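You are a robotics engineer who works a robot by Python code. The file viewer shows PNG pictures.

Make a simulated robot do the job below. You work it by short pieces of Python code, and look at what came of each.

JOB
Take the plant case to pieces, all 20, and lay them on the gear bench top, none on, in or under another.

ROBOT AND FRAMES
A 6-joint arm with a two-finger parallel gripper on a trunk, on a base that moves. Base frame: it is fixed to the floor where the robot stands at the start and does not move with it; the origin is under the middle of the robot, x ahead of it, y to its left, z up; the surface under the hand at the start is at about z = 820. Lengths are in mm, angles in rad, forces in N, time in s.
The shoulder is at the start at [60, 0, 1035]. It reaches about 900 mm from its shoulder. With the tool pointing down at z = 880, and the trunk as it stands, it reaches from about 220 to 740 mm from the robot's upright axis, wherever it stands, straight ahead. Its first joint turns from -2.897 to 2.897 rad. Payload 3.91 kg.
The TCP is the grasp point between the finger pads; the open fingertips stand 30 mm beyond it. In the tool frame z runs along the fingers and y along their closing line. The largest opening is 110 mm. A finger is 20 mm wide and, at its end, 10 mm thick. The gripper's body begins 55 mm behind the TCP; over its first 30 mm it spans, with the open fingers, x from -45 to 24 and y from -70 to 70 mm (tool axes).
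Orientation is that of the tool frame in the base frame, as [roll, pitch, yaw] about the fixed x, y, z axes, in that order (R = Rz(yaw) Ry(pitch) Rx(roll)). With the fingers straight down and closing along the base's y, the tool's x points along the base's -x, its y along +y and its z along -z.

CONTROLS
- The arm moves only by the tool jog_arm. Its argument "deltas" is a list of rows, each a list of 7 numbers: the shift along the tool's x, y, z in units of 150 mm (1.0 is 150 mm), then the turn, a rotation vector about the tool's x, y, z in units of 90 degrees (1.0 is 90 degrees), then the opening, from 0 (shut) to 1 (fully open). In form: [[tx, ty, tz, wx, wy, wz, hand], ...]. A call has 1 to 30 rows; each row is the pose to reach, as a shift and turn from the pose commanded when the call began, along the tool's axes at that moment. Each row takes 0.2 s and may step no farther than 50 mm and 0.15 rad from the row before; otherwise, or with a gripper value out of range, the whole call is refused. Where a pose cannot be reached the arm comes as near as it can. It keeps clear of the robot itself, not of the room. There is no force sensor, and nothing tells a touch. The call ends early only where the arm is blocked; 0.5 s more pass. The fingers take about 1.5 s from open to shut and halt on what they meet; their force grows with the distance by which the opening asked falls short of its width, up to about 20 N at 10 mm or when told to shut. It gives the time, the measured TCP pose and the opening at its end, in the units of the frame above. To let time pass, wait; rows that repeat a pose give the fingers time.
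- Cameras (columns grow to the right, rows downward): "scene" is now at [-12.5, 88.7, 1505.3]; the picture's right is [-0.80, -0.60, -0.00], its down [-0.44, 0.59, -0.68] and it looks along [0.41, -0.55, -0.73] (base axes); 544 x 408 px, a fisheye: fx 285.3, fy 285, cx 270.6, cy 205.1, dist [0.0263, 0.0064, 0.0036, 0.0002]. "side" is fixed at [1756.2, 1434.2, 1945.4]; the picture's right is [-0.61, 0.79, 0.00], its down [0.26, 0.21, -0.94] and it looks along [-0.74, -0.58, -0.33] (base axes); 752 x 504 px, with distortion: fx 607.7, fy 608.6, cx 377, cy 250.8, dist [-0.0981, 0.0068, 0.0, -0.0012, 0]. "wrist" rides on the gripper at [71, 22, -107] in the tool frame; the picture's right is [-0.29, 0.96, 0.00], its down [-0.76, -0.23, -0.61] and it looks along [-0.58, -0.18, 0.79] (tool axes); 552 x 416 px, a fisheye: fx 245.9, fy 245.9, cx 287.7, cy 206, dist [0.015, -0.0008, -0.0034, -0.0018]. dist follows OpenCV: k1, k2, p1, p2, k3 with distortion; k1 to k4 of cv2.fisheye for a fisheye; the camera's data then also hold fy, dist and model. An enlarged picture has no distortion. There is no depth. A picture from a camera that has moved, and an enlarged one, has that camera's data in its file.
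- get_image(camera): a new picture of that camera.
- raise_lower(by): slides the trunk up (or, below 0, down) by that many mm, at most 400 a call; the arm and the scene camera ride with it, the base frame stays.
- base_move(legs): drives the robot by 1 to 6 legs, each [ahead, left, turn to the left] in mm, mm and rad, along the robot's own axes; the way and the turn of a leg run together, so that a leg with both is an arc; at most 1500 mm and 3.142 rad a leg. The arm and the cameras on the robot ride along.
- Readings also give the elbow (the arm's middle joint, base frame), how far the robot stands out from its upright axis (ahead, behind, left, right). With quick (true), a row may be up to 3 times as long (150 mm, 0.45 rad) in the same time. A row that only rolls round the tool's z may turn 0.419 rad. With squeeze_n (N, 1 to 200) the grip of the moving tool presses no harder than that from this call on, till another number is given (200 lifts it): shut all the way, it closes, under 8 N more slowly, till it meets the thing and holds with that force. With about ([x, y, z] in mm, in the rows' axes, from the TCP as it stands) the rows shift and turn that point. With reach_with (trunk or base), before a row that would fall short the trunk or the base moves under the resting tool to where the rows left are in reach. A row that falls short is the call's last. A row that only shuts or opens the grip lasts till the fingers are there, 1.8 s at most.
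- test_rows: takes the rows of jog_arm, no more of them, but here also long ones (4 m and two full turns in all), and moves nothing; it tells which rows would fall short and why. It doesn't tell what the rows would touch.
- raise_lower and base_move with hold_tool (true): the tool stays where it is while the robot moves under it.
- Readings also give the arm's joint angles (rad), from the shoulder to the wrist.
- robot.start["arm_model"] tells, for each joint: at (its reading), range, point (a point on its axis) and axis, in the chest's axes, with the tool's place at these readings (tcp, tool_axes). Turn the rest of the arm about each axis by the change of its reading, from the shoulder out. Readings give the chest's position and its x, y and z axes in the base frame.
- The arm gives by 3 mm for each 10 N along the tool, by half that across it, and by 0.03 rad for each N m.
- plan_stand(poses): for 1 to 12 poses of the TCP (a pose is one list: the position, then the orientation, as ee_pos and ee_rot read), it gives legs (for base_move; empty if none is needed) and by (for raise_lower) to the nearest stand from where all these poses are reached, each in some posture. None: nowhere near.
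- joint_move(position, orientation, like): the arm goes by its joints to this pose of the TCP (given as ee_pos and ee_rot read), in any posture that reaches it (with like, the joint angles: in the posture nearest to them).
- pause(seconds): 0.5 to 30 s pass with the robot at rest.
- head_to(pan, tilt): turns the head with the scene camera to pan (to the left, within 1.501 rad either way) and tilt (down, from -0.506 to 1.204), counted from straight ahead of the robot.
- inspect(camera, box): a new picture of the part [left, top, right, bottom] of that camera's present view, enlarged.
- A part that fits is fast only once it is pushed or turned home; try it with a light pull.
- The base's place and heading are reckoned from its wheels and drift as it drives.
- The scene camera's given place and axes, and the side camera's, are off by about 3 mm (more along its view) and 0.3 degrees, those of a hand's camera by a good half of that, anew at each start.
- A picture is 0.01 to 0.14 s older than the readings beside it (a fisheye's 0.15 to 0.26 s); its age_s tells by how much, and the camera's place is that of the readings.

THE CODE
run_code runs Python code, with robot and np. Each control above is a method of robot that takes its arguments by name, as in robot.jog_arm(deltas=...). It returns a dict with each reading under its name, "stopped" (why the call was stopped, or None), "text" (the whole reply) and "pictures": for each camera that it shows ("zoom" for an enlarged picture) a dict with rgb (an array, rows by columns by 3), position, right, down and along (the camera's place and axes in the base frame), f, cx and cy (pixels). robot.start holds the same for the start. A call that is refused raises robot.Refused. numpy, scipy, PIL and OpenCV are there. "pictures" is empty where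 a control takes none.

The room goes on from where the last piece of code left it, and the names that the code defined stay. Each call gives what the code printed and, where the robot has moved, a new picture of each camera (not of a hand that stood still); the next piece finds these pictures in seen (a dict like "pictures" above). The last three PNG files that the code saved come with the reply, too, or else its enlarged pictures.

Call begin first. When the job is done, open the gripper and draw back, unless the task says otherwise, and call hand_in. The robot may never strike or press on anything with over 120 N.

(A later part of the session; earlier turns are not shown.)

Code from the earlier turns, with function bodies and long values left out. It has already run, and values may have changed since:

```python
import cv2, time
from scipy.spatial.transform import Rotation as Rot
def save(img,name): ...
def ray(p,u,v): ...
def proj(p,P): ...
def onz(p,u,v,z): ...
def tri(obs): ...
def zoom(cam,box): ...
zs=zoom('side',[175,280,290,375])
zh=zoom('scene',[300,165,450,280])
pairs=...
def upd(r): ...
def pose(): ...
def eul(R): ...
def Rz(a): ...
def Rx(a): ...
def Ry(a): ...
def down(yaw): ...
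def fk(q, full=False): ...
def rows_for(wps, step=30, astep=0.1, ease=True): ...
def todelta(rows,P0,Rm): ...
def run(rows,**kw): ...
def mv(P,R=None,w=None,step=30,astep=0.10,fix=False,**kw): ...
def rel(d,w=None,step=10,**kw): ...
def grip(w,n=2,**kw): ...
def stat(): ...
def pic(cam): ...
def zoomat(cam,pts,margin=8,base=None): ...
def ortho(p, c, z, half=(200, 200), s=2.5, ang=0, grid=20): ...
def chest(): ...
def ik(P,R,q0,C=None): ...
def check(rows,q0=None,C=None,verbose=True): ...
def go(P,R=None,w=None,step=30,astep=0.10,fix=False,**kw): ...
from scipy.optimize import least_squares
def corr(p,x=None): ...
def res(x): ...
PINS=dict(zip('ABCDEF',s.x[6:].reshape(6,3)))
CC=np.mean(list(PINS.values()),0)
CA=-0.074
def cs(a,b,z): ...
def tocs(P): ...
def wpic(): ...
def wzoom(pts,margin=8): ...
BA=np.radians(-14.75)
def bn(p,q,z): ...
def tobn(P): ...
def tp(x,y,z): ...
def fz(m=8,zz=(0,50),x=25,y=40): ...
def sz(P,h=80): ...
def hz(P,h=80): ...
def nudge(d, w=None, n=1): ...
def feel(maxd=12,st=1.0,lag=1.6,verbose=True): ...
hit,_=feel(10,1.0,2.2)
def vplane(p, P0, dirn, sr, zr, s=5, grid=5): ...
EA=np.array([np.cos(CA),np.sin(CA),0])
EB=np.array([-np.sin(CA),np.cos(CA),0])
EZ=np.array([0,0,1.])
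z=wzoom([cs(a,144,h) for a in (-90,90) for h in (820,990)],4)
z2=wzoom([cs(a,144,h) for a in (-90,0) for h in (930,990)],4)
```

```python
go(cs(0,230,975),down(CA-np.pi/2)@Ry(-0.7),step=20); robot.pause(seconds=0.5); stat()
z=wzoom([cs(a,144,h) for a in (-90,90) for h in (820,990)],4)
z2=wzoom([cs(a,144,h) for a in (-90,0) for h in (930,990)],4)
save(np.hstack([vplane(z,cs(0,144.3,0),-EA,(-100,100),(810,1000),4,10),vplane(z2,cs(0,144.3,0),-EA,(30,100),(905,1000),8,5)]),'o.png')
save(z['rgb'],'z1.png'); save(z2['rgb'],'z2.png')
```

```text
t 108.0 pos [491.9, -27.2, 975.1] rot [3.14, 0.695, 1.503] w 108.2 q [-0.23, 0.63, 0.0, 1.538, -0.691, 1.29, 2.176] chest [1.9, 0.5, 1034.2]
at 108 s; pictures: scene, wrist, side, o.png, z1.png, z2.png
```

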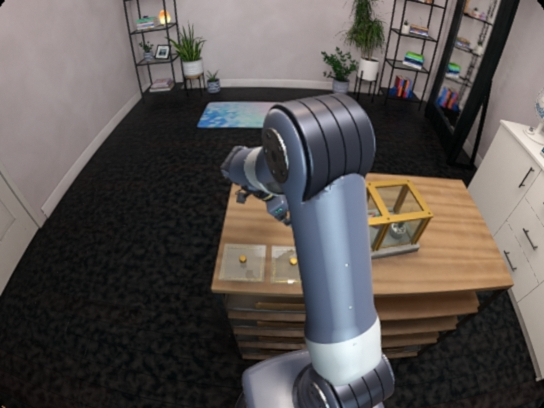

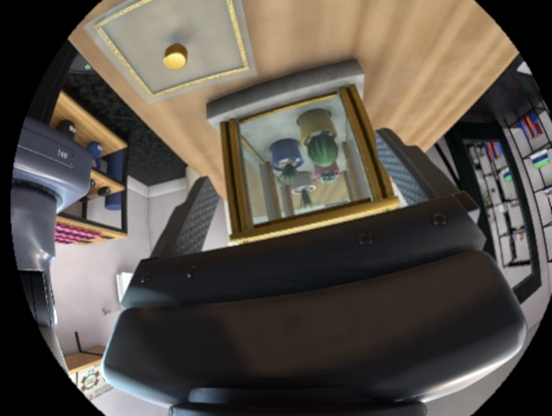

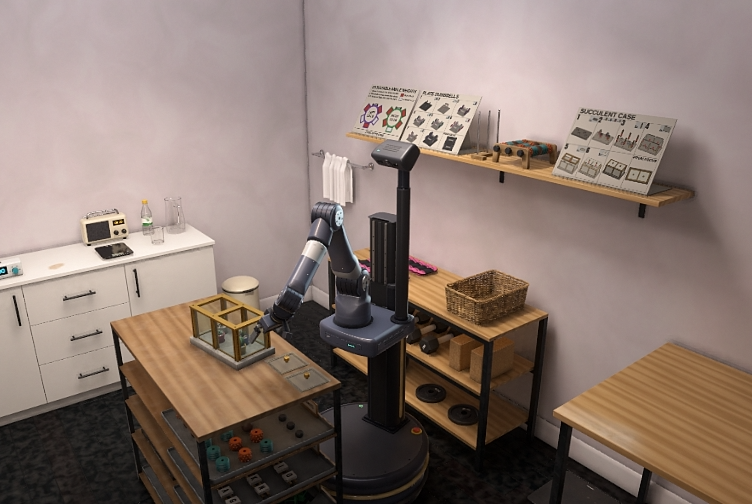

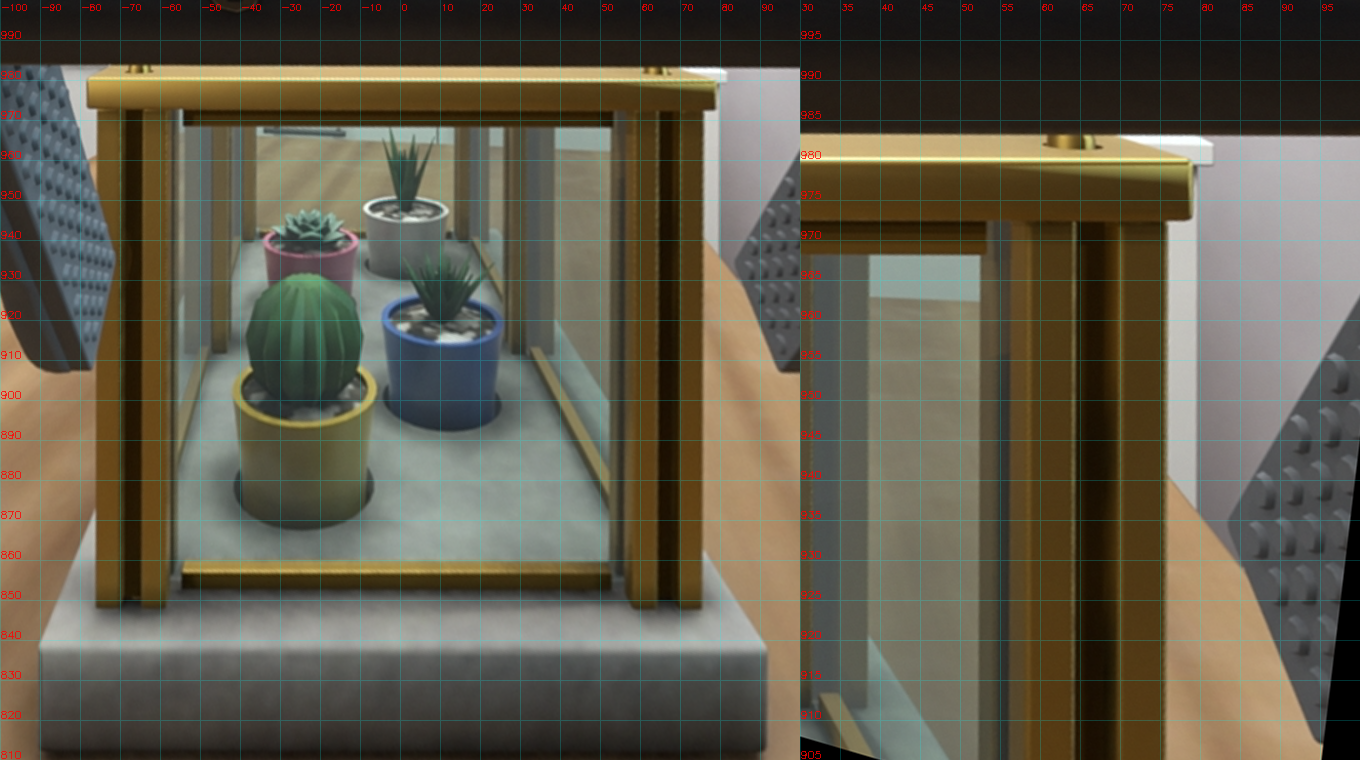

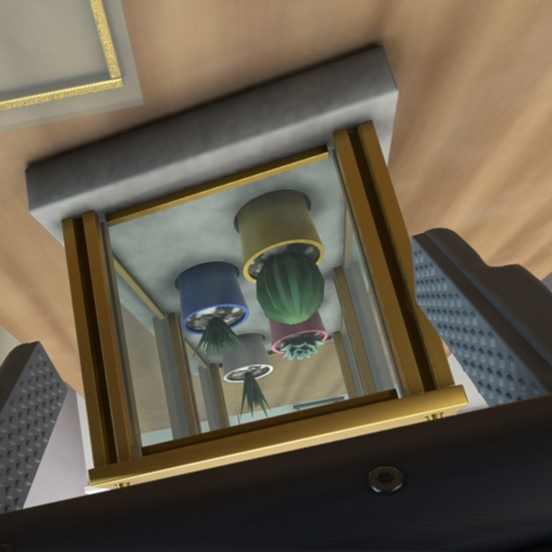

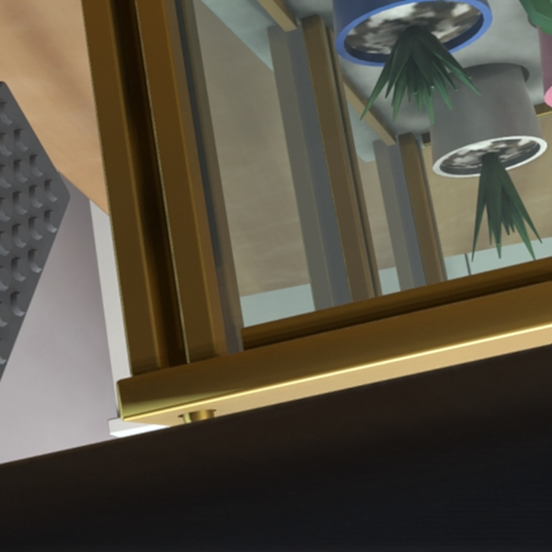

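```python
go(cs(0,250,1070),down(CA-np.pi/2),step=25)
RF=down(CA)@Ry(-np.radians(15))
def attip(T,R,d=30): return np.array(T,float)-R[:,2]*d
go(attip(cs(0,0,1040),RF),RF,w=55,astep=0.14)
go(attip(cs(0,0,990),RF),RF,step=15,fix=True)
z=fz(8,(0,50),80,50)
save(ortho(z,cs(0,0,0),980.5,(90,60),4,CA,grid=10),'o.png')
RP=down(BA)@Ry(-np.radians(15))
q=check(rows_for([(attip(cs(0,0,1010),RF),RF,None),(attip(bn(155,0,1005),RP),RP,None),(attip(bn(158,0,823),RP),RP,None)]))
```

```text
ok margins [2.24 0.8  0.34 2.69 0.59 2.36] min|j6| 0.95 max dq 0.17 end [ 0.54  1.26  0.    0.61  0.08  1.03 -0.32]
at 117 s; pictures: scene, wrist, side, o.png
```

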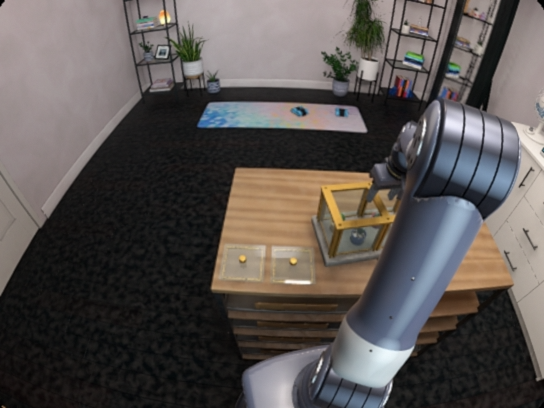

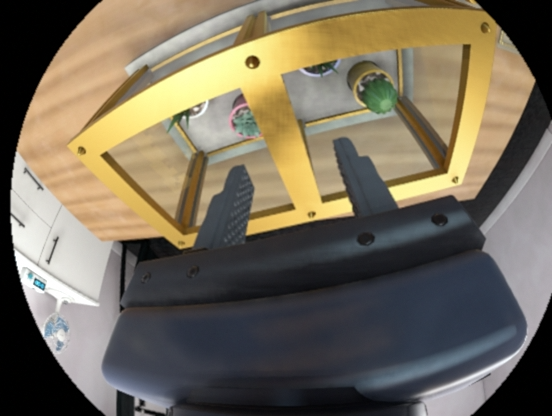

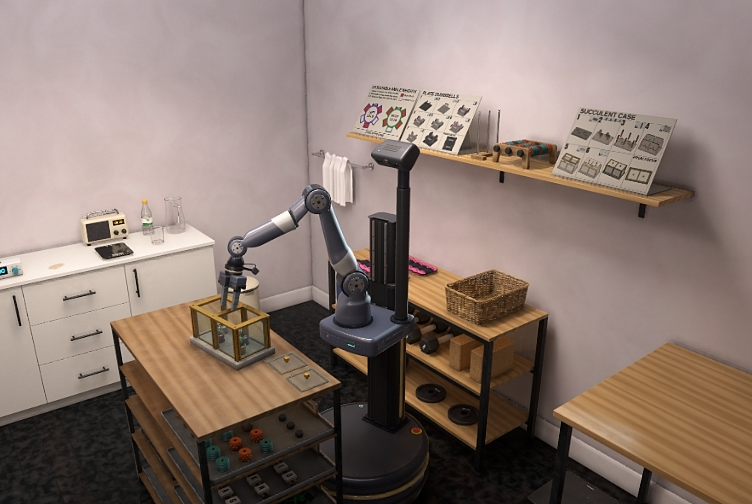

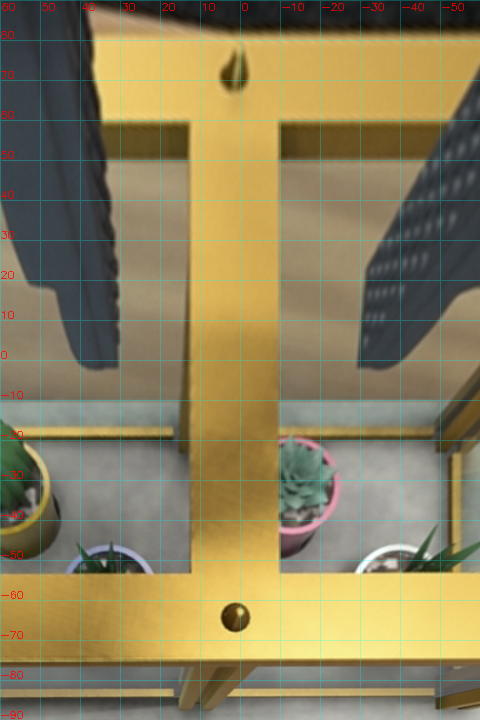

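```python
go(attip(cs(2,1,976),RF),RF,step=5,fix=True); stat()
print(grip(0,3)); stat(); PG=pose()
nudge([0,0,6],n=4); stat()
z=sz(cs(0,0,960),130)
nudge([0,0,10],n=5); stat()
z=sz(cs(0,0,960),130)
```

```text
t 120.2 pos [466.6, -256.5, 1002.9] rot [3.14, 0.259, 3.064] w 55.3 q [0.618, 0.483, 0.0, 1.522, 0.169, 0.922, -0.63] chest [1.7, -0.2, 1034.2]
21.7
t 121.5 pos [466.9, -257.8, 1005.0] rot [-3.141, 0.269, 3.066] w 21.7 q [0.621, 0.48, 0.0, 1.527, 0.173, 0.909, -0.637] chest [-0.3, -0.9, 1035.7]
t 122.6 pos [466.8, -256.8, 1006.8] rot [-3.134, 0.261, 3.067] w 21.7 q [0.618, 0.475, 0.0, 1.524, 0.161, 0.92, -0.628] chest [-0.1, -1.0, 1035.7]
t 124.1 pos [466.7, -255.1, 1019.0] rot [-3.14, 0.261, 3.068] w 21.7 q [0.618, 0.461, 0.0, 1.506, 0.164, 0.955, -0.625] chest [-0.2, -0.5, 1035.8]
at 124 s; pictures: scene, wrist, side, 169_zoom.png, 171_zoom.png
```

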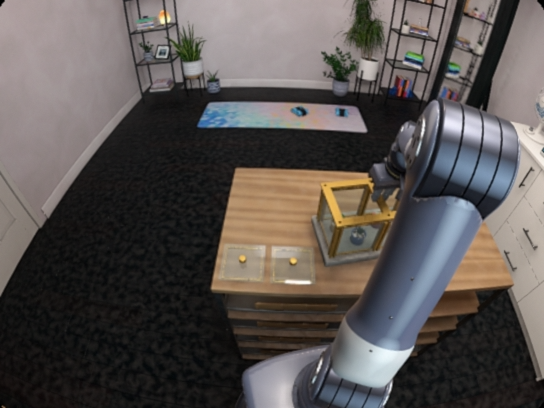

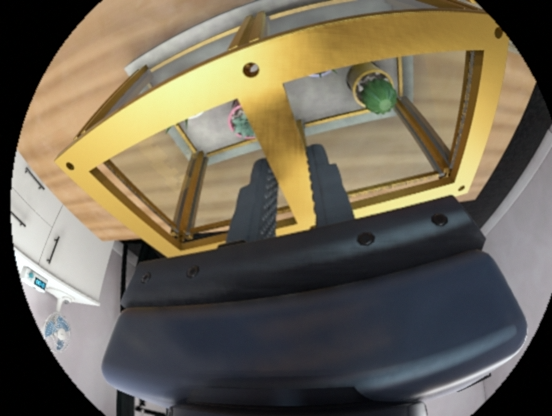

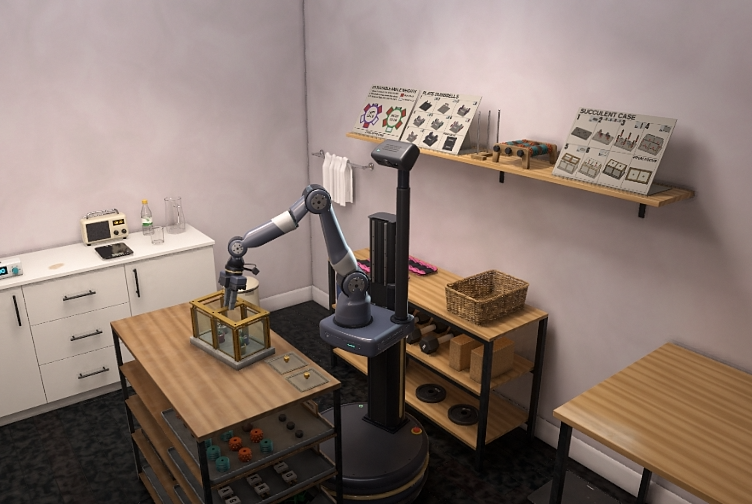

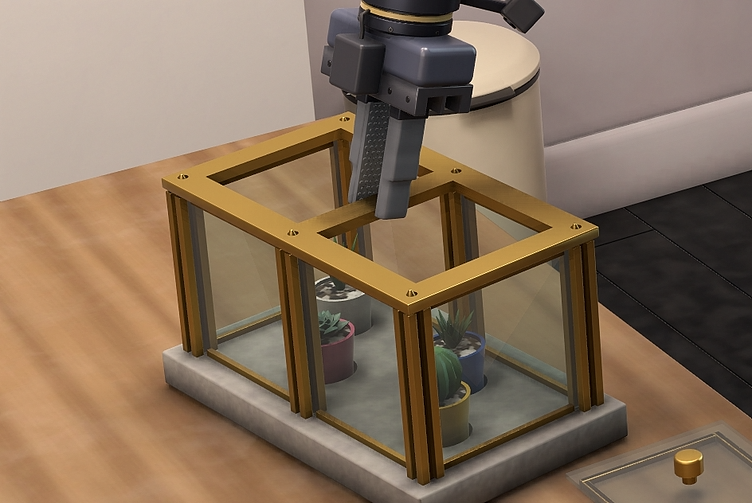

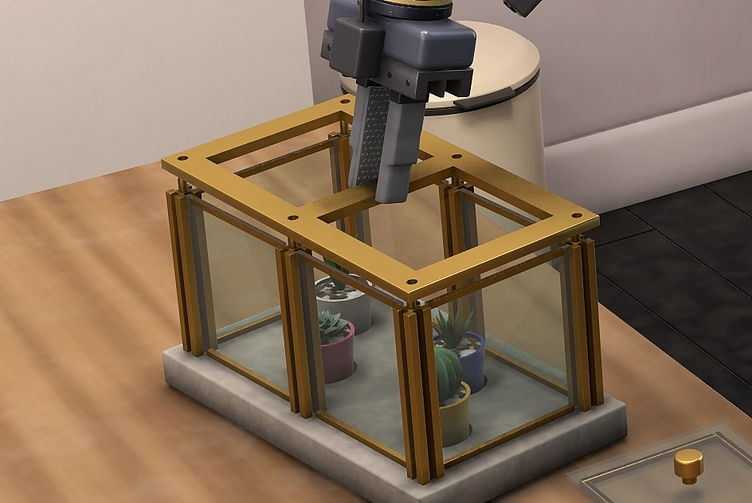

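```python
nudge([0,0,25],n=8); stat(); robot.pause(seconds=0.5)
z=sz(cs(0,0,980),130)
w=wpic()
P,R=pose(); Tm=lambda Q: P+R@PG[1].T@(Q-PG[0])
hs=[Tm(cs(a,b,981.5)) for a in (-67.2,67.2) for b in (-134.4,0,134.4)]
print(proj(z,hs)); print(proj(z,[cs(a,b,981.5) for a in (-67.2,67.2) for b in (-134.4,0,134.4)]))
```

```text
t 126.1 pos [466.5, -255.5, 1045.0] rot [-3.139, 0.263, 3.068] w 21.7 q [0.616, 0.428, 0.0, 1.464, 0.154, 1.026, -0.607] chest [-0.2, -0.5, 1035.7]
[[351.83 102.72]
 [463.04 152.73]
 [582.79 206.59]
 [189.85 159.11]
 [299.55 213.44]
 [418.07 272.13]]
[[354.23 153.14]
 [464.56 204.44]
 [583.35 259.68]
 [193.1  210.11]
 [301.93 265.79]
 [419.46 325.93]]
at 127 s; pictures: scene, wrist, side, 175_zoom.png
```

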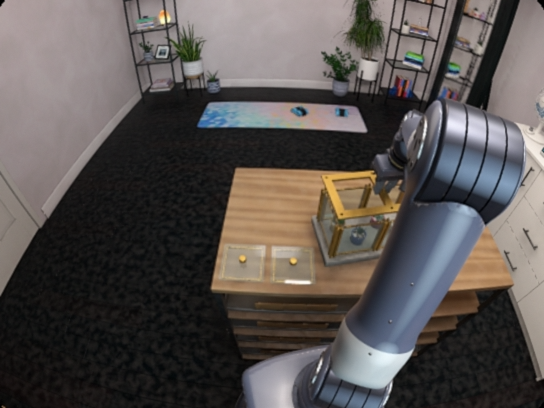

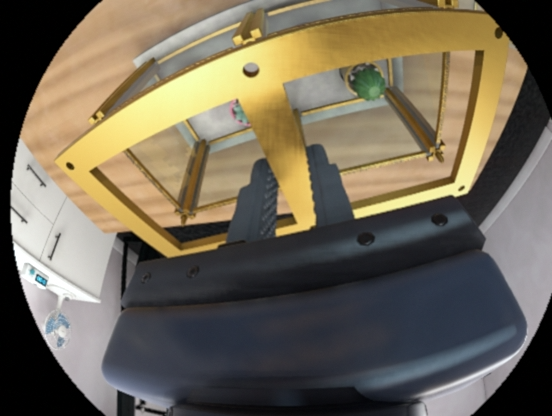

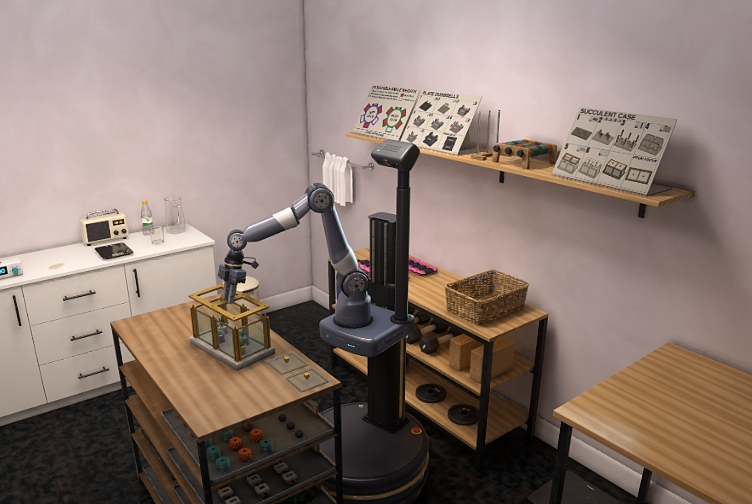

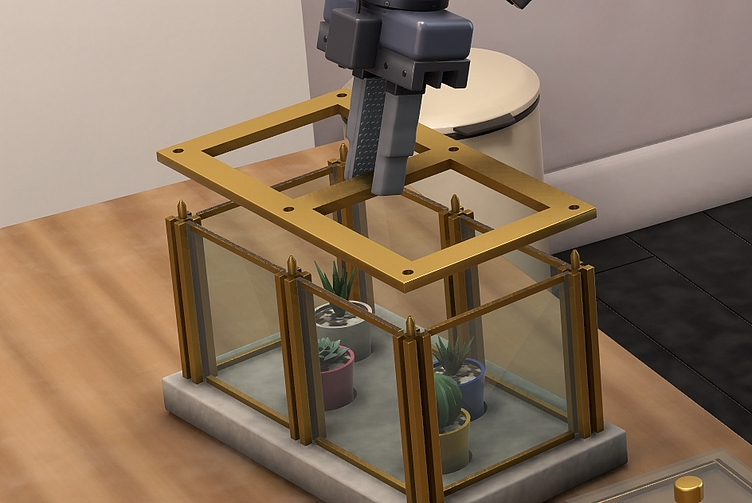

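```python
go(attip(bn(148,0,1012),RP),RP,step=20)
go(attip(bn(150,0,965),RP),RP,step=15)
go(attip(bn(168,0,935),RP),RP,step=15)
go(attip(bn(168,0,885),RP),RP,step=12); stat()
z=sz(bn(100,0,930),150)
```

```text
t 134.9 pos [679.8, -353.4, 914.6] rot [-3.135, 0.264, 2.889] w 21.7 q [0.536, 1.218, 0.0, 0.49, 0.072, 1.178, -0.302] chest [1.6, -0.7, 1034.8]
at 135 s; pictures: scene, wrist, side, 182_zoom.png
```

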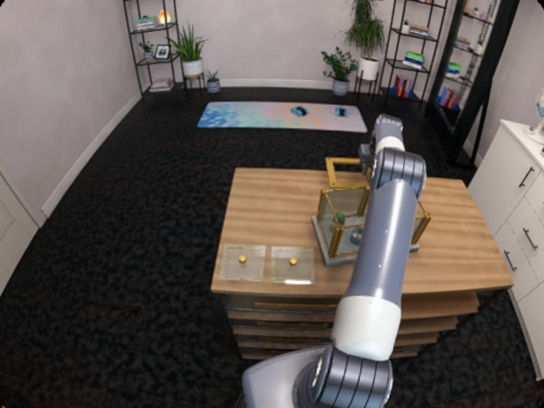

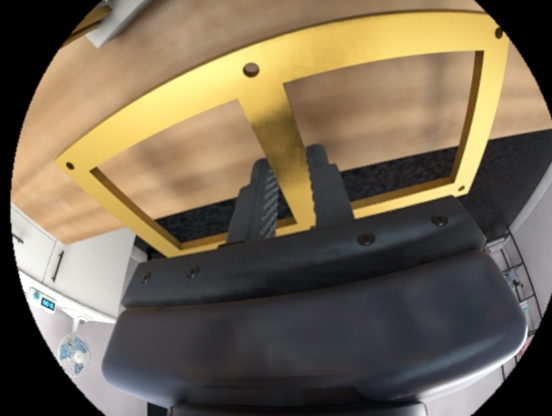

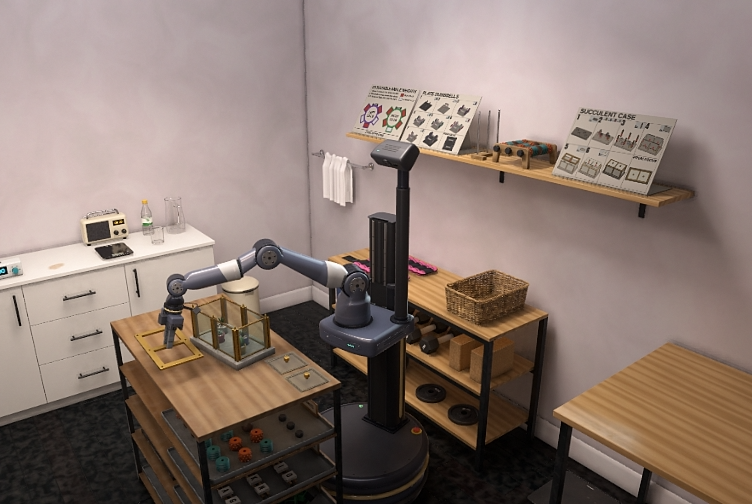

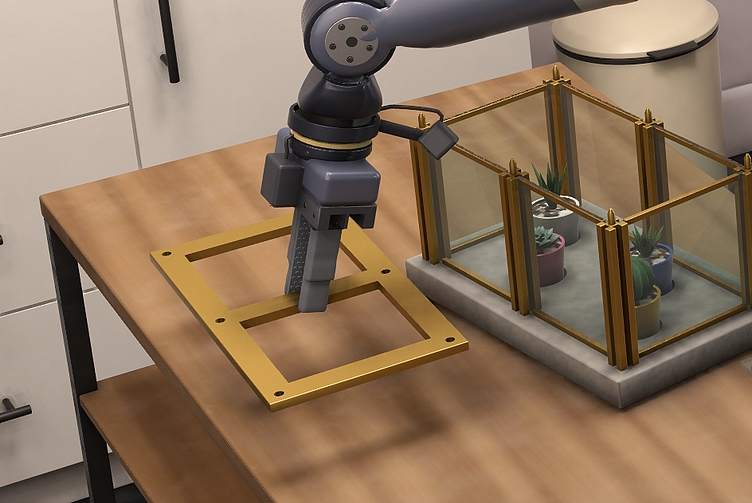

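```python
known={'p'+k:np.r_[PINS[k][:2],985.5] for k in 'ABCDEF'}; known['k1']=cs(0,67.3,1002.5); known['k2']=cs(0,-67.3,1002.5)
def fitrot(p,idx):
    f=lambda x: np.concatenate([proj(corr(p,np.r_[0,0,0,x]),known[k])[0]-pairs[k][idx] for k in known])
    s_=least_squares(f,np.zeros(3),x_scale=0.003); print(np.degrees(s_.x),np.abs(s_.fun).max()); return np.r_[0,0,0,s_.x]
def fitrot2(p,idx):
    f=lambda x: np.concatenate([proj(corr(p,np.r_[0,0,0,x,0]),known[k])[0]-pairs[k][idx] for k in known])
    s_=least_squares(f,np.zeros(2),x_scale=0.003); print(np.degrees(s_.x),np.abs(s_.fun).max()); return np.r_[0,0,0,s_.x,0]
CALS=fitrot2(zs,0); CALH=fitrot2(zh,1)
def onplane(p,u,v,P0,n):
    o,w=ray(p,u,v); return o+w*((np.array(P0)-o)@n)/(w@n)
P,R=pose(); zc=corr(z,CALS)
for yy in (25,35,42):
    Q=onplane(zc,459,137,tp(0,yy,0),R[:,1]); print(R.T@(Q-P),tobn(Q),tocs(Q))
```

```text
[-0.07  0.17] 2.3546242886391155
[-0.09  0.21] 2.8348817665685715
[  97.32   25.   -119.89] [  35.38   22.75 1004.78] [  94.12  -32.9  1004.78]
[  92.54   35.   -123.61] [  39.     32.79 1009.56] [  99.5   -23.69 1009.56]
[  89.19   42.   -126.22] [  41.52   39.82 1012.9 ] [ 103.26  -17.24 1012.9 ]
at 135 s; pictures: none, as the robot has not moved
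```

```python
RP2=Rot.from_rotvec(np.array([np.cos(BA),np.sin(BA),0])*0.012).as_matrix()@RP
go(attip(bn(168,0,845),RP2),RP2,step=10)
go(attip(bn(168,0,830),RP2),RP2,step=4); stat(); print(tp(0,0,30))
hit,_=feel(9,1.0,2.5); stat(); print(tp(0,0,30))
z=sz(bn(168,0,840),120)
```

```text
t 138.3 pos [680.4, -352.0, 858.4] rot [3.129, 0.259, 2.878] w 21.7 q [0.541, 1.292, 0.0, 0.511, 0.094, 1.093, -0.312] chest [1.6, -0.7, 1034.8]
[ 687.92 -353.64  829.4 ]
feel True [(np.float64(857.4), np.float64(857.8)), (np.float64(856.4), np.float64(857.3)), (np.float64(855.4), np.float64(855.7)), (np.float64(854.4), np.float64(854.6)), (np.float64(853.4), np.float64(853.4)), (np.float64(852.4), np.float64(852.3)), (np.float64(851.4), np.float64(852.0)), (np.float64(850.4), np.float64(852.0)), (np.float64(849.4), np.float64(852.0))]
t 143.0 pos [680.6, -352.5, 852.0] rot [3.129, 0.259, 2.877] w 21.7 q [0.539, 1.302, 0.0, 0.511, 0.093, 1.082, -0.311] chest [1.4, -0.7, 1034.9]
[ 688.11 -354.14  823.  ]
at 143 s; pictures: scene, wrist, side, 195_zoom.png
```

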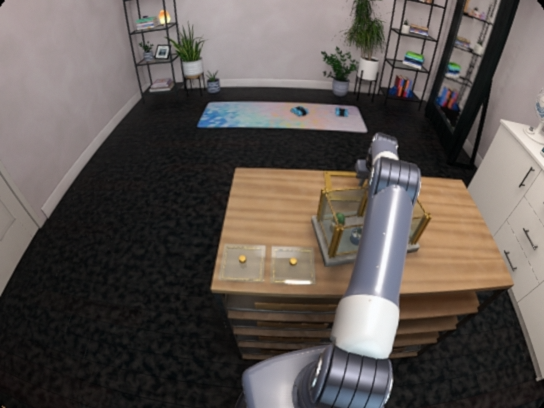

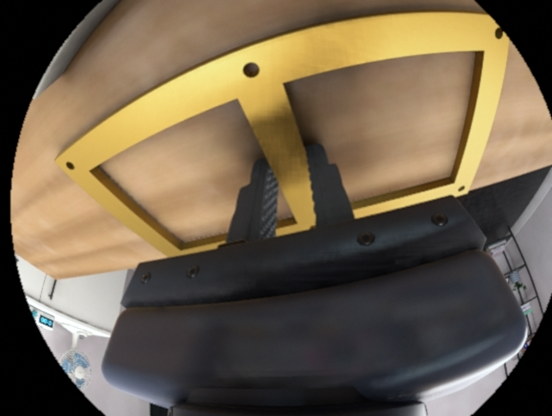

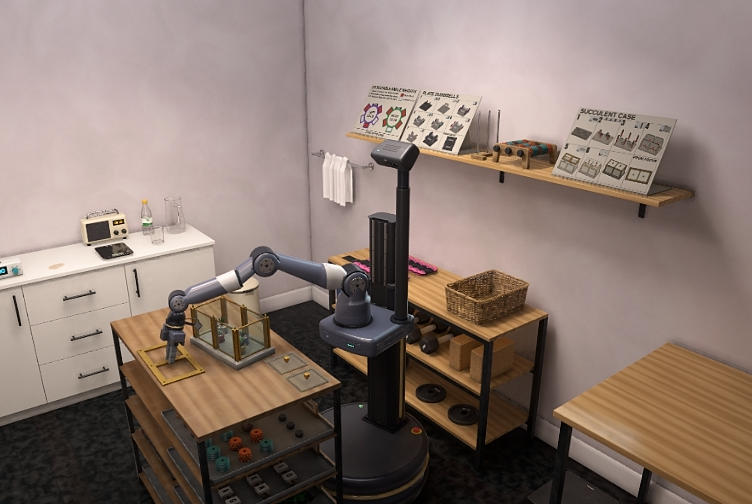

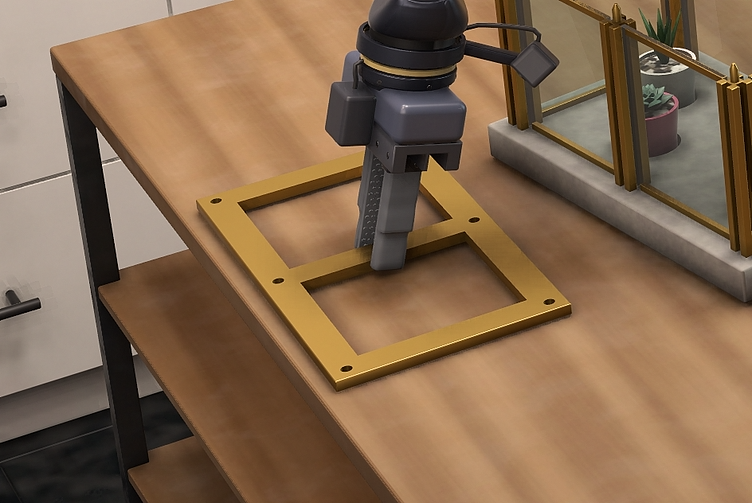

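```python
nudge([0,0,2.5]); grip(50,3)
go(attip(bn(168,0,935),RP),RP,step=20)
go(attip(bn(130,0,1030),RP),RP,step=25)
go(cs(20,-67,1130),down(CA),step=30)
def layR(th,s,hd):
    h=np.array([np.cos(hd),np.sin(hd),0]); zt=np.cos(th)*h-np.sin(th)*EZ; yt=s*(np.sin(th)*h+np.cos(th)*EZ)
    return np.c_[np.cross(yt,zt),yt,zt]
def path_rows(wps,start,step=30,astep=0.1):
    rows=[]; Pa,Ra=start
    for Pb,Rb in wps:
        rv=Rot.from_matrix(Ra.T@Rb).as_rotvec(); n=int(max(1,np.ceil(np.linalg.norm(Pb-Pa)/step),np.ceil(np.linalg.norm(rv)/astep)))
        rows+=[(Pa+(Pb-Pa)*i/n,Ra@Rot.from_rotvec(rv*i/n).as_matrix(),0) for i in range(1,n+1)]; Pa,Ra=Pb,Rb
    return rows
SL={'L1':(175,400),'R1':(170,-240),'R2':(10,-240),'R3':(-150,-240),'R5':(5,-400),'R4':(-155,-400)}
th=np.radians(40)
for k,(p,q) in SL.items():
    for sg in (1,-1):
        print(k,sg,end=' ')
        Rv=layR(np.pi/2,sg,BA); Rl=layR(th,sg,BA)
        hh=bn(1,0,0)-bn(0,0,0)
        wps=[(cs(0,0,1130),Rv),(bn(p-60,q,1060),Rl),(bn(p+62,q,820)-Rl[:,2]*128,Rl),(attip(bn(p-50,q,838),Rl),Rl),(attip(bn(p-60,q,828),layR(np.radians(60),sg,BA)),layR(np.radians(60),sg,BA))]
        check(path_rows(wps,pose()))
```

```text
L1 1 BAD margins [ 2.22  1.    0.8   1.22  0.37 -0.5 ] min|j6| 0.31 max dq 0.41 end [-0.14  1.06  0.    1.09 -0.39  0.54  2.25]
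L1 -1 ok margins [2.22 1.   0.8  1.23 0.37 1.13] min|j6| 0.31 max dq 0.41 end [-0.14  1.06  0.    1.09 -0.39  0.54 -0.89]
R1 1 ok margins [1.87 0.7  0.42 1.85 0.37 1.73] min|j6| 0.65 max dq 0.19 end [0.94 1.36 0.   0.46 0.4  0.95 0.72]
R1 -1 BAD margins [1.87 0.7  0.42 1.85 0.37 0.  ] min|j6| 0.65 max dq 0.19 end [ 0.94  1.36  0.    0.46  0.4   0.95 -2.43]
R2 1 ok margins [1.66 1.02 0.8  1.53 0.37 1.73] min|j6| 0.66 max dq 0.18 end [1.12 1.02 0.   1.16 0.63 0.7  0.27]
R2 -1 BAD margins [ 1.66  1.02  0.8   1.53  0.37 -0.56] min|j6| 0.66 max dq 0.18 end [ 1.12  1.02  0.    1.16  0.63  0.7  -2.87]
R3 1 ok margins [1.37 1.14 0.8  1.53 0.37 1.73] min|j6| 0.69 max dq 0.16 end [ 1.39  0.86  0.    1.52  0.8   0.69 -0.17]
R3 -1 BAD margins [ 1.37  1.14  0.8   1.53  0.37 -0.86] min|j6| 0.69 max dq 0.16 end [ 1.39  0.86  0.    1.52  0.8   0.69 -3.31]
R5 1 ok margins [1.51 0.64 0.3  1.9  0.37 1.73] min|j6| 0.98 max dq 0.17 end [1.28 1.42 0.   0.33 0.49 1.15 0.4 ]
R5 -1 BAD margins [ 1.51  0.64  0.29  1.9   0.37 -0.13] min|j6| 0.98 max dq 0.17 end [ 1.28  1.42  0.    0.33  0.49  1.15 -2.74]
R4 1 ok margins [1.27 0.85 0.76 1.83 0.37 1.73] min|j6| 1.02 max dq 0.11 end [1.51 1.17 0.   0.85 0.59 1.03 0.03]
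R4 -1 BAD margins [ 1.27  0.85  0.76  1.83  0.37 -0.46] min|j6| 1.02 max dq 0.11 end [ 1.51  1.17  0.    0.85  0.59  1.03 -3.11]
at 152 s; pictures: scene, wrist, side
```

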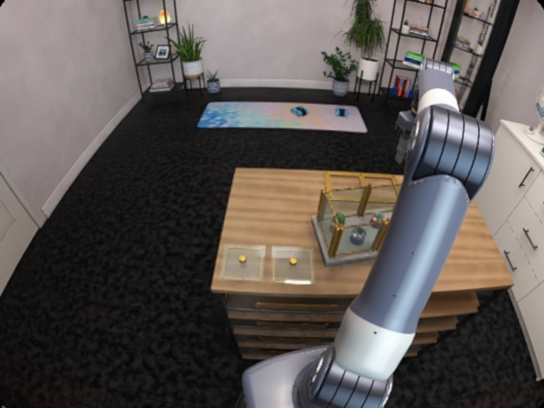

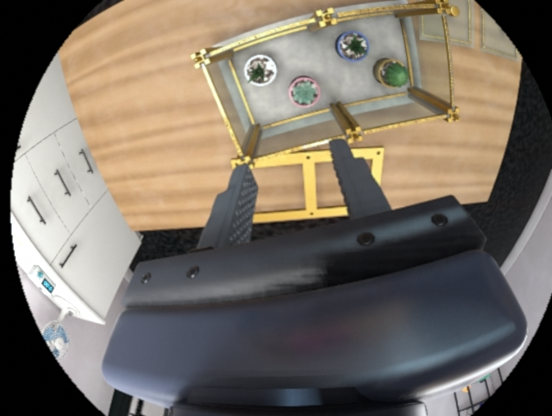

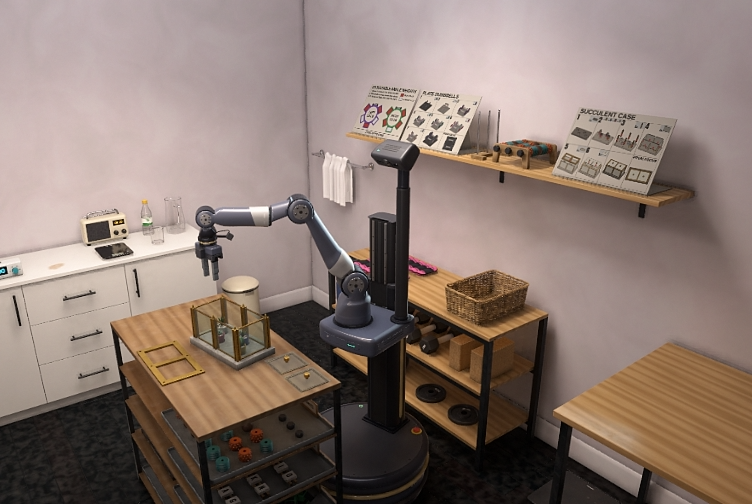

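```python
go(cs(0,-134.4,1040),down(CA),w=30,step=25,fix=True); robot.pause(seconds=0.5)
z=wzoom([cs(a,b,971) for a in (-80,80) for b in (-150,-120)],6)
z1=wzoom([cs(a,b,h) for a in (-80,-45) for b in (-150,-120) for h in (960,990)],4)
o=ortho(z,cs(0,-134.4,0),971,(90,30),4,CA,grid=10)
o1=ortho(z1,cs(-60,-134.4,0),971,(30,25),12,CA,grid=5)
save(np.hstack([o,o1]),'o.png'); save(z1['rgb'],'z1.png')
s1=sz(cs(60,-134,965),25); save(s1['rgb'],'z2.png')
```

```text
at 156 s; pictures: scene, wrist, side, o.png, z1.png, z2.png
```

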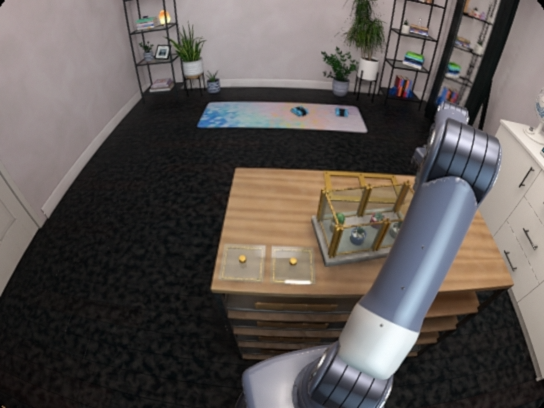

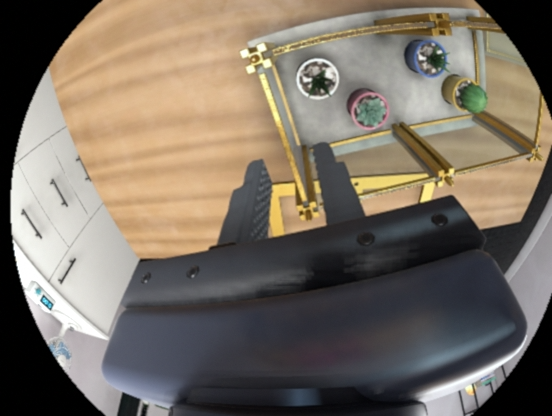

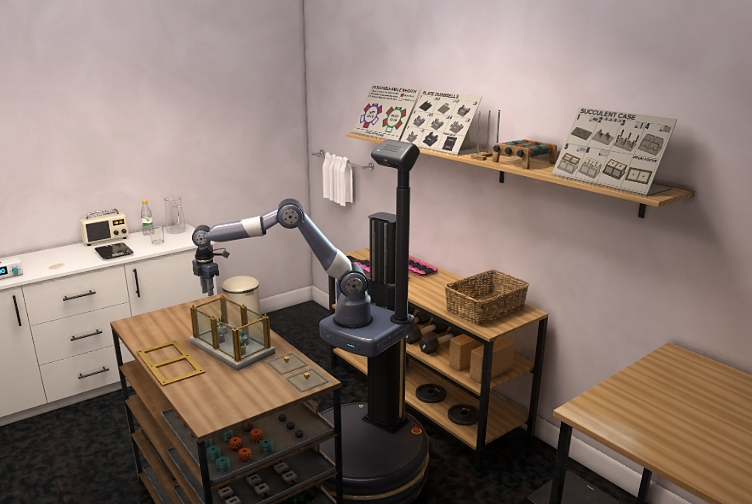

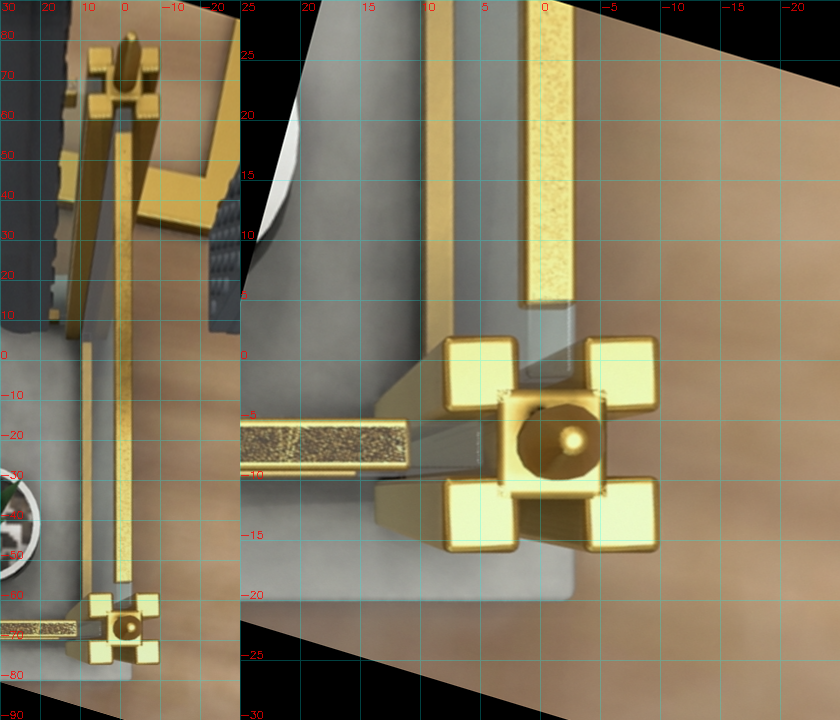

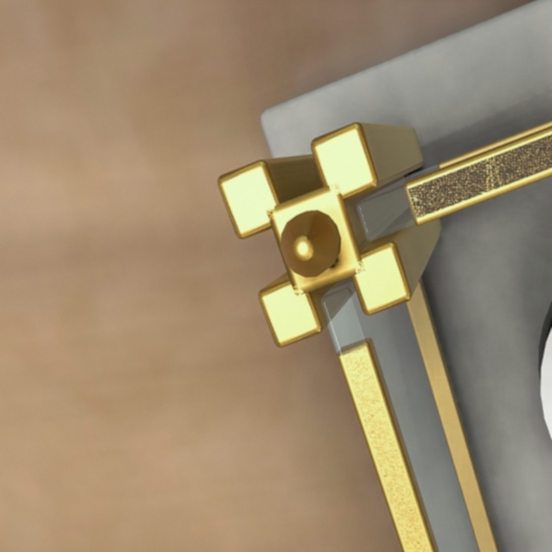

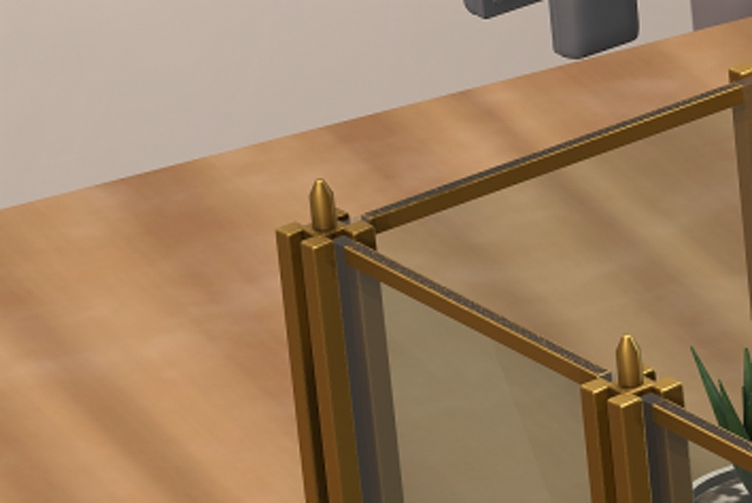

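```python
go(cs(0.5,-135,976),down(CA),w=24,step=12,fix=True); stat()
print(grip(0,3,squeeze_n=15)); stat(); PG=pose()
nudge([0,0,20],n=6); stat()
z=sz(cs(0,-134,930),90)
nudge([0,0,60],n=10); stat()
z=sz(cs(0,-134,950),110)
```

```text
t 159.2 pos [464.8, -393.3, 974.1] rot [-3.14, -0.001, 3.061] w 24.1 q [0.77, 0.831, 0.0, 1.021, -0.002, 1.29, -0.688] chest [2.3, -1.0, 1034.1]
3.7
t 160.7 pos [464.5, -393.4, 973.7] rot [-3.139, 0.002, 3.069] w 3.7 q [0.77, 0.829, 0.0, 1.026, -0.002, 1.283, -0.698] chest [2.1, -1.1, 1034.2]
t 162.3 pos [464.2, -393.2, 994.7] rot [-3.138, 0.002, 3.069] w 3.7 q [0.77, 0.806, 0.0, 1.0, -0.002, 1.33, -0.698] chest [2.4, -1.3, 1034.1]
t 164.8 pos [464.7, -392.5, 1054.4] rot [-3.138, 0.002, 3.069] w 3.7 q [0.77, 0.764, 0.0, 0.892, -0.002, 1.482, -0.698] chest [2.3, -1.1, 1034.1]
at 165 s; pictures: scene, wrist, side, 218_zoom.png, 220_zoom.png
```

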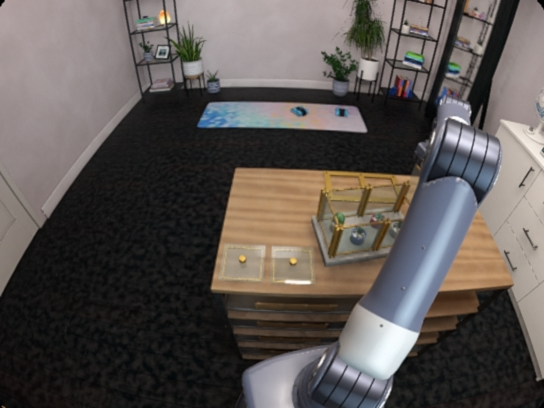

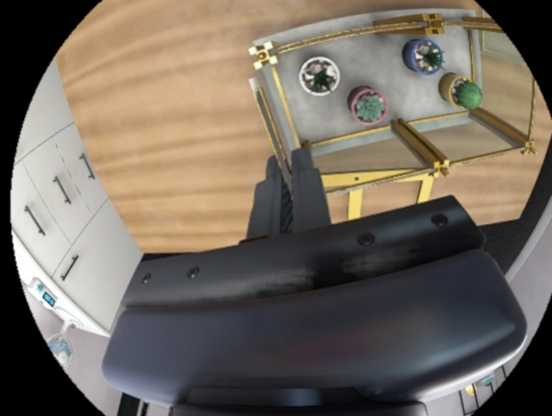

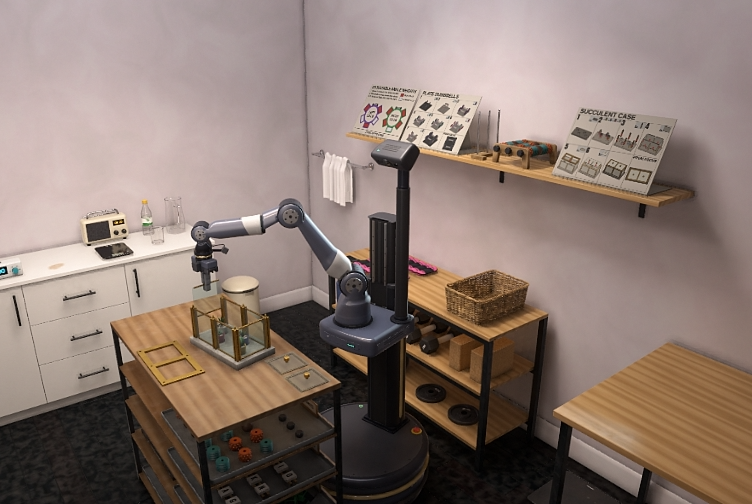

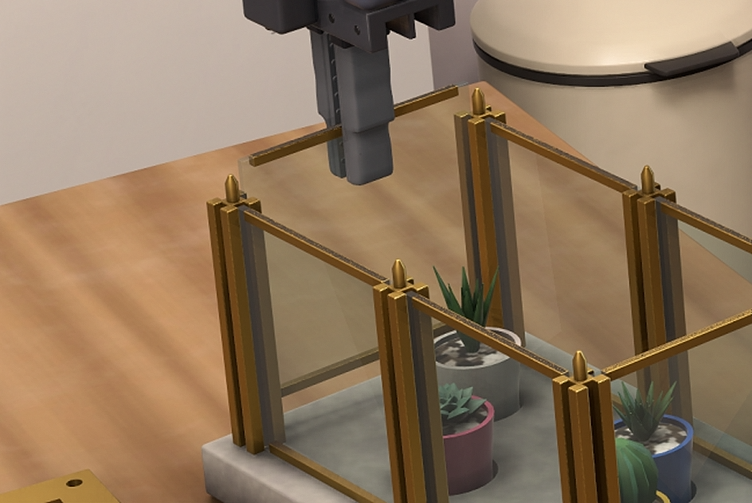

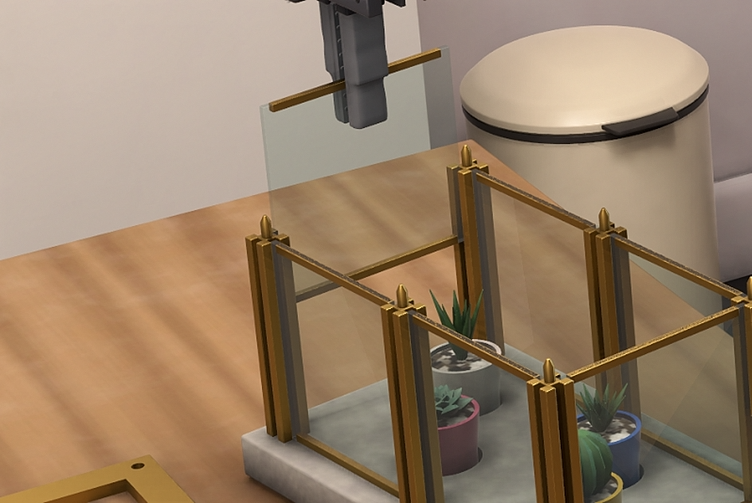

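```python
nudge([0,0,80],n=10); stat()
HH=bn(1,0,0)-bn(0,0,0)
def foot_pose(p,q,hgt,th,sg,Lb,hd=BA):
    R=layR(th,sg,hd); n=R[:,1]*sg
    return bn(p,q,820+hgt)-R[:,2]*Lb+n*2,R
Lb=PG[0][2]-846; print(Lb)
TH=np.radians(30)
go(bn(-60,-250,1135),layR(np.pi/2,1,BA),step=30,astep=0.12)
go(*foot_pose(170,-250,130,np.radians(45),1,Lb),step=30,astep=0.1)
go(*foot_pose(230,-250,60,TH,1,Lb),step=25); stat()
z=sz(bn(120,-248,900),170)
```

```text
t 167.3 pos [465.4, -393.9, 1134.4] rot [-3.139, 0.001, 3.069] w 3.7 q [0.771, 0.754, 0.0, 0.67, 0.0, 1.714, -0.698] chest [2.4, -1.1, 1034.1]
127.70000000000005
BAD margins [ 1.86  0.84 -0.23  2.86 -0.11  2.18] min|j6| 1.71 max dq 0.17 end [ 1.    1.21  0.   -0.19  0.    2.12  0.82]
Traceback (most recent call last):
  File "code30", line 9, in <module>
    go(bn(-60,-250,1135),layR(np.pi/2,1,BA),step=30,astep=0.12)
    ~~^^^^^^^^^^^^^^^^^^^^^^^^^^^^^^^^^^^^^^^^^^^^^^^^^^^^^^^^^
  File "code11", line 28, in go
    if not good: raise RuntimeError('path bad')
                 ^^^^^^^^^^^^^^^^^^^^^^^^^^^^^^
RuntimeError: path bad
at 167 s; pictures: scene, wrist, side
```

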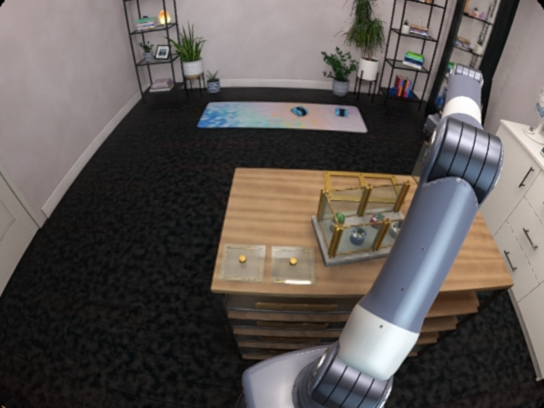

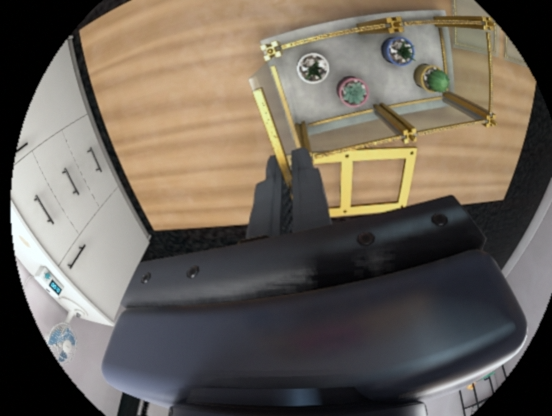

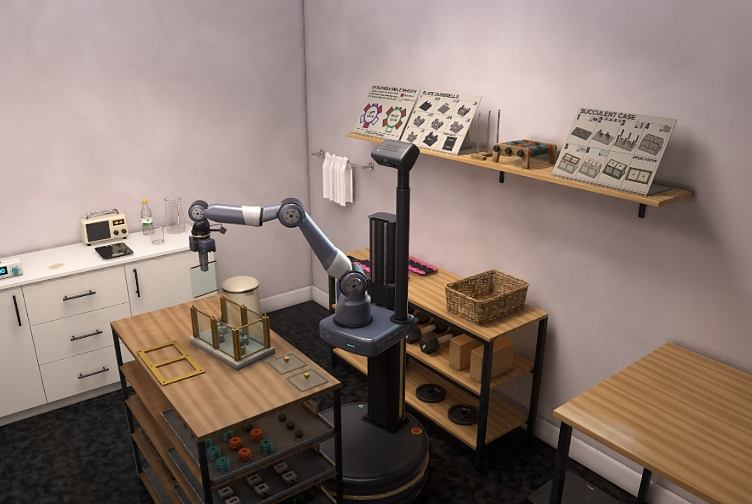

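```python
def boxpts(x,y,z,n=4): return np.array([[a,b,c] for a in np.linspace(*x,n) for b in np.linspace(*y,n) for c in np.linspace(*z,n)])
HAND=np.vstack([boxpts((-24,24),(-60,60),(-105,-55),5),boxpts((-46,-20),(-20,20),(-105,-55),3),boxpts((60,97),(10,42),(-135,-100),3),boxpts((-40,40),(-40,40),(-170,-105),4)])
OBST={'case':(np.array([-77,-144,820]),np.array([77,144,987]))}
def dist_case(Pw):
    d=Pw[:,:2]-CC[:2]; L=np.c_[d@EA[:2],d@EB[:2],Pw[:,2]]
    return np.min([np.linalg.norm(np.maximum(0,np.maximum(lo-L,L-hi)),axis=1) for lo,hi in OBST.values()],axis=0)
def clear(rows,Q,held=None):
    c,Cr=chest(); m={'hand':1e9,'arm':1e9,'held':1e9,'hand_z':1e9,'held_z':1e9}
    for (P,R,w),q in zip(rows,Q[1:]):
        Hw=HAND@R.T+P; m['hand']=min(m['hand'],dist_case(Hw).min()); m['hand_z']=min(m['hand_z'],Hw[:,2].min()-820)
        pts=fk(q,True)[2]; e=Cr@pts[3]+c; wr=Cr@pts[5]+c; sh=Cr@pts[1]+c
        A=np.vstack([np.linspace(e,wr,15),np.linspace(sh,e,10)]); m['arm']=min(m['arm'],dist_case(A).min()-55)
        if held is not None:
            Hw=held@R.T+P; m['held']=min(m['held'],dist_case(Hw).min()); m['held_z']=min(m['held_z'],Hw[:,2].min()-820)
    return {k:round(float(v),1) for k,v in m.items()}
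def plan(wps,held=None,step=15,astep=0.05):
    rows=path_rows(wps,pose(),step,astep); good,Q=check(rows); m=clear(rows,Q,held); print(m); return good,m
def pane_pts(Lb): return boxpts((-62,62),(-2,2),(Lb-125,Lb),7)
wps=[(bn(-130,-190,1135),layR(np.pi/2,1,BA)),foot_pose(100,-250,180,np.radians(45),1,Lb),foot_pose(230,-250,60,TH,1,Lb)]
good,m=plan(wps,pane_pts(Lb))
if good and min(m.values())>12:
    for P,R in wps: go(P,R,step=30,astep=0.1)
    stat(); z=sz(bn(120,-248,900),170)
```

```text
ok margins [1.77 0.85 0.64 1.7  0.29 2.18] min|j6| 0.69 max dq 0.06 end [1.   1.21 0.   0.7  1.16 0.69 0.09]
{'hand': 64.7, 'arm': 70.2, 'held': 19.6, 'hand_z': 101.1, 'held_z': 60.0}
t 177.6 pos [578.8, -582.8, 945.2] rot [2.096, 0.0, 1.318] w 3.7 q [0.998, 1.22, 0.0, 0.684, 1.148, 0.698, 0.098] chest [1.3, -0.2, 1034.9]
at 178 s; pictures: scene, wrist, side, 227_zoom.png
```

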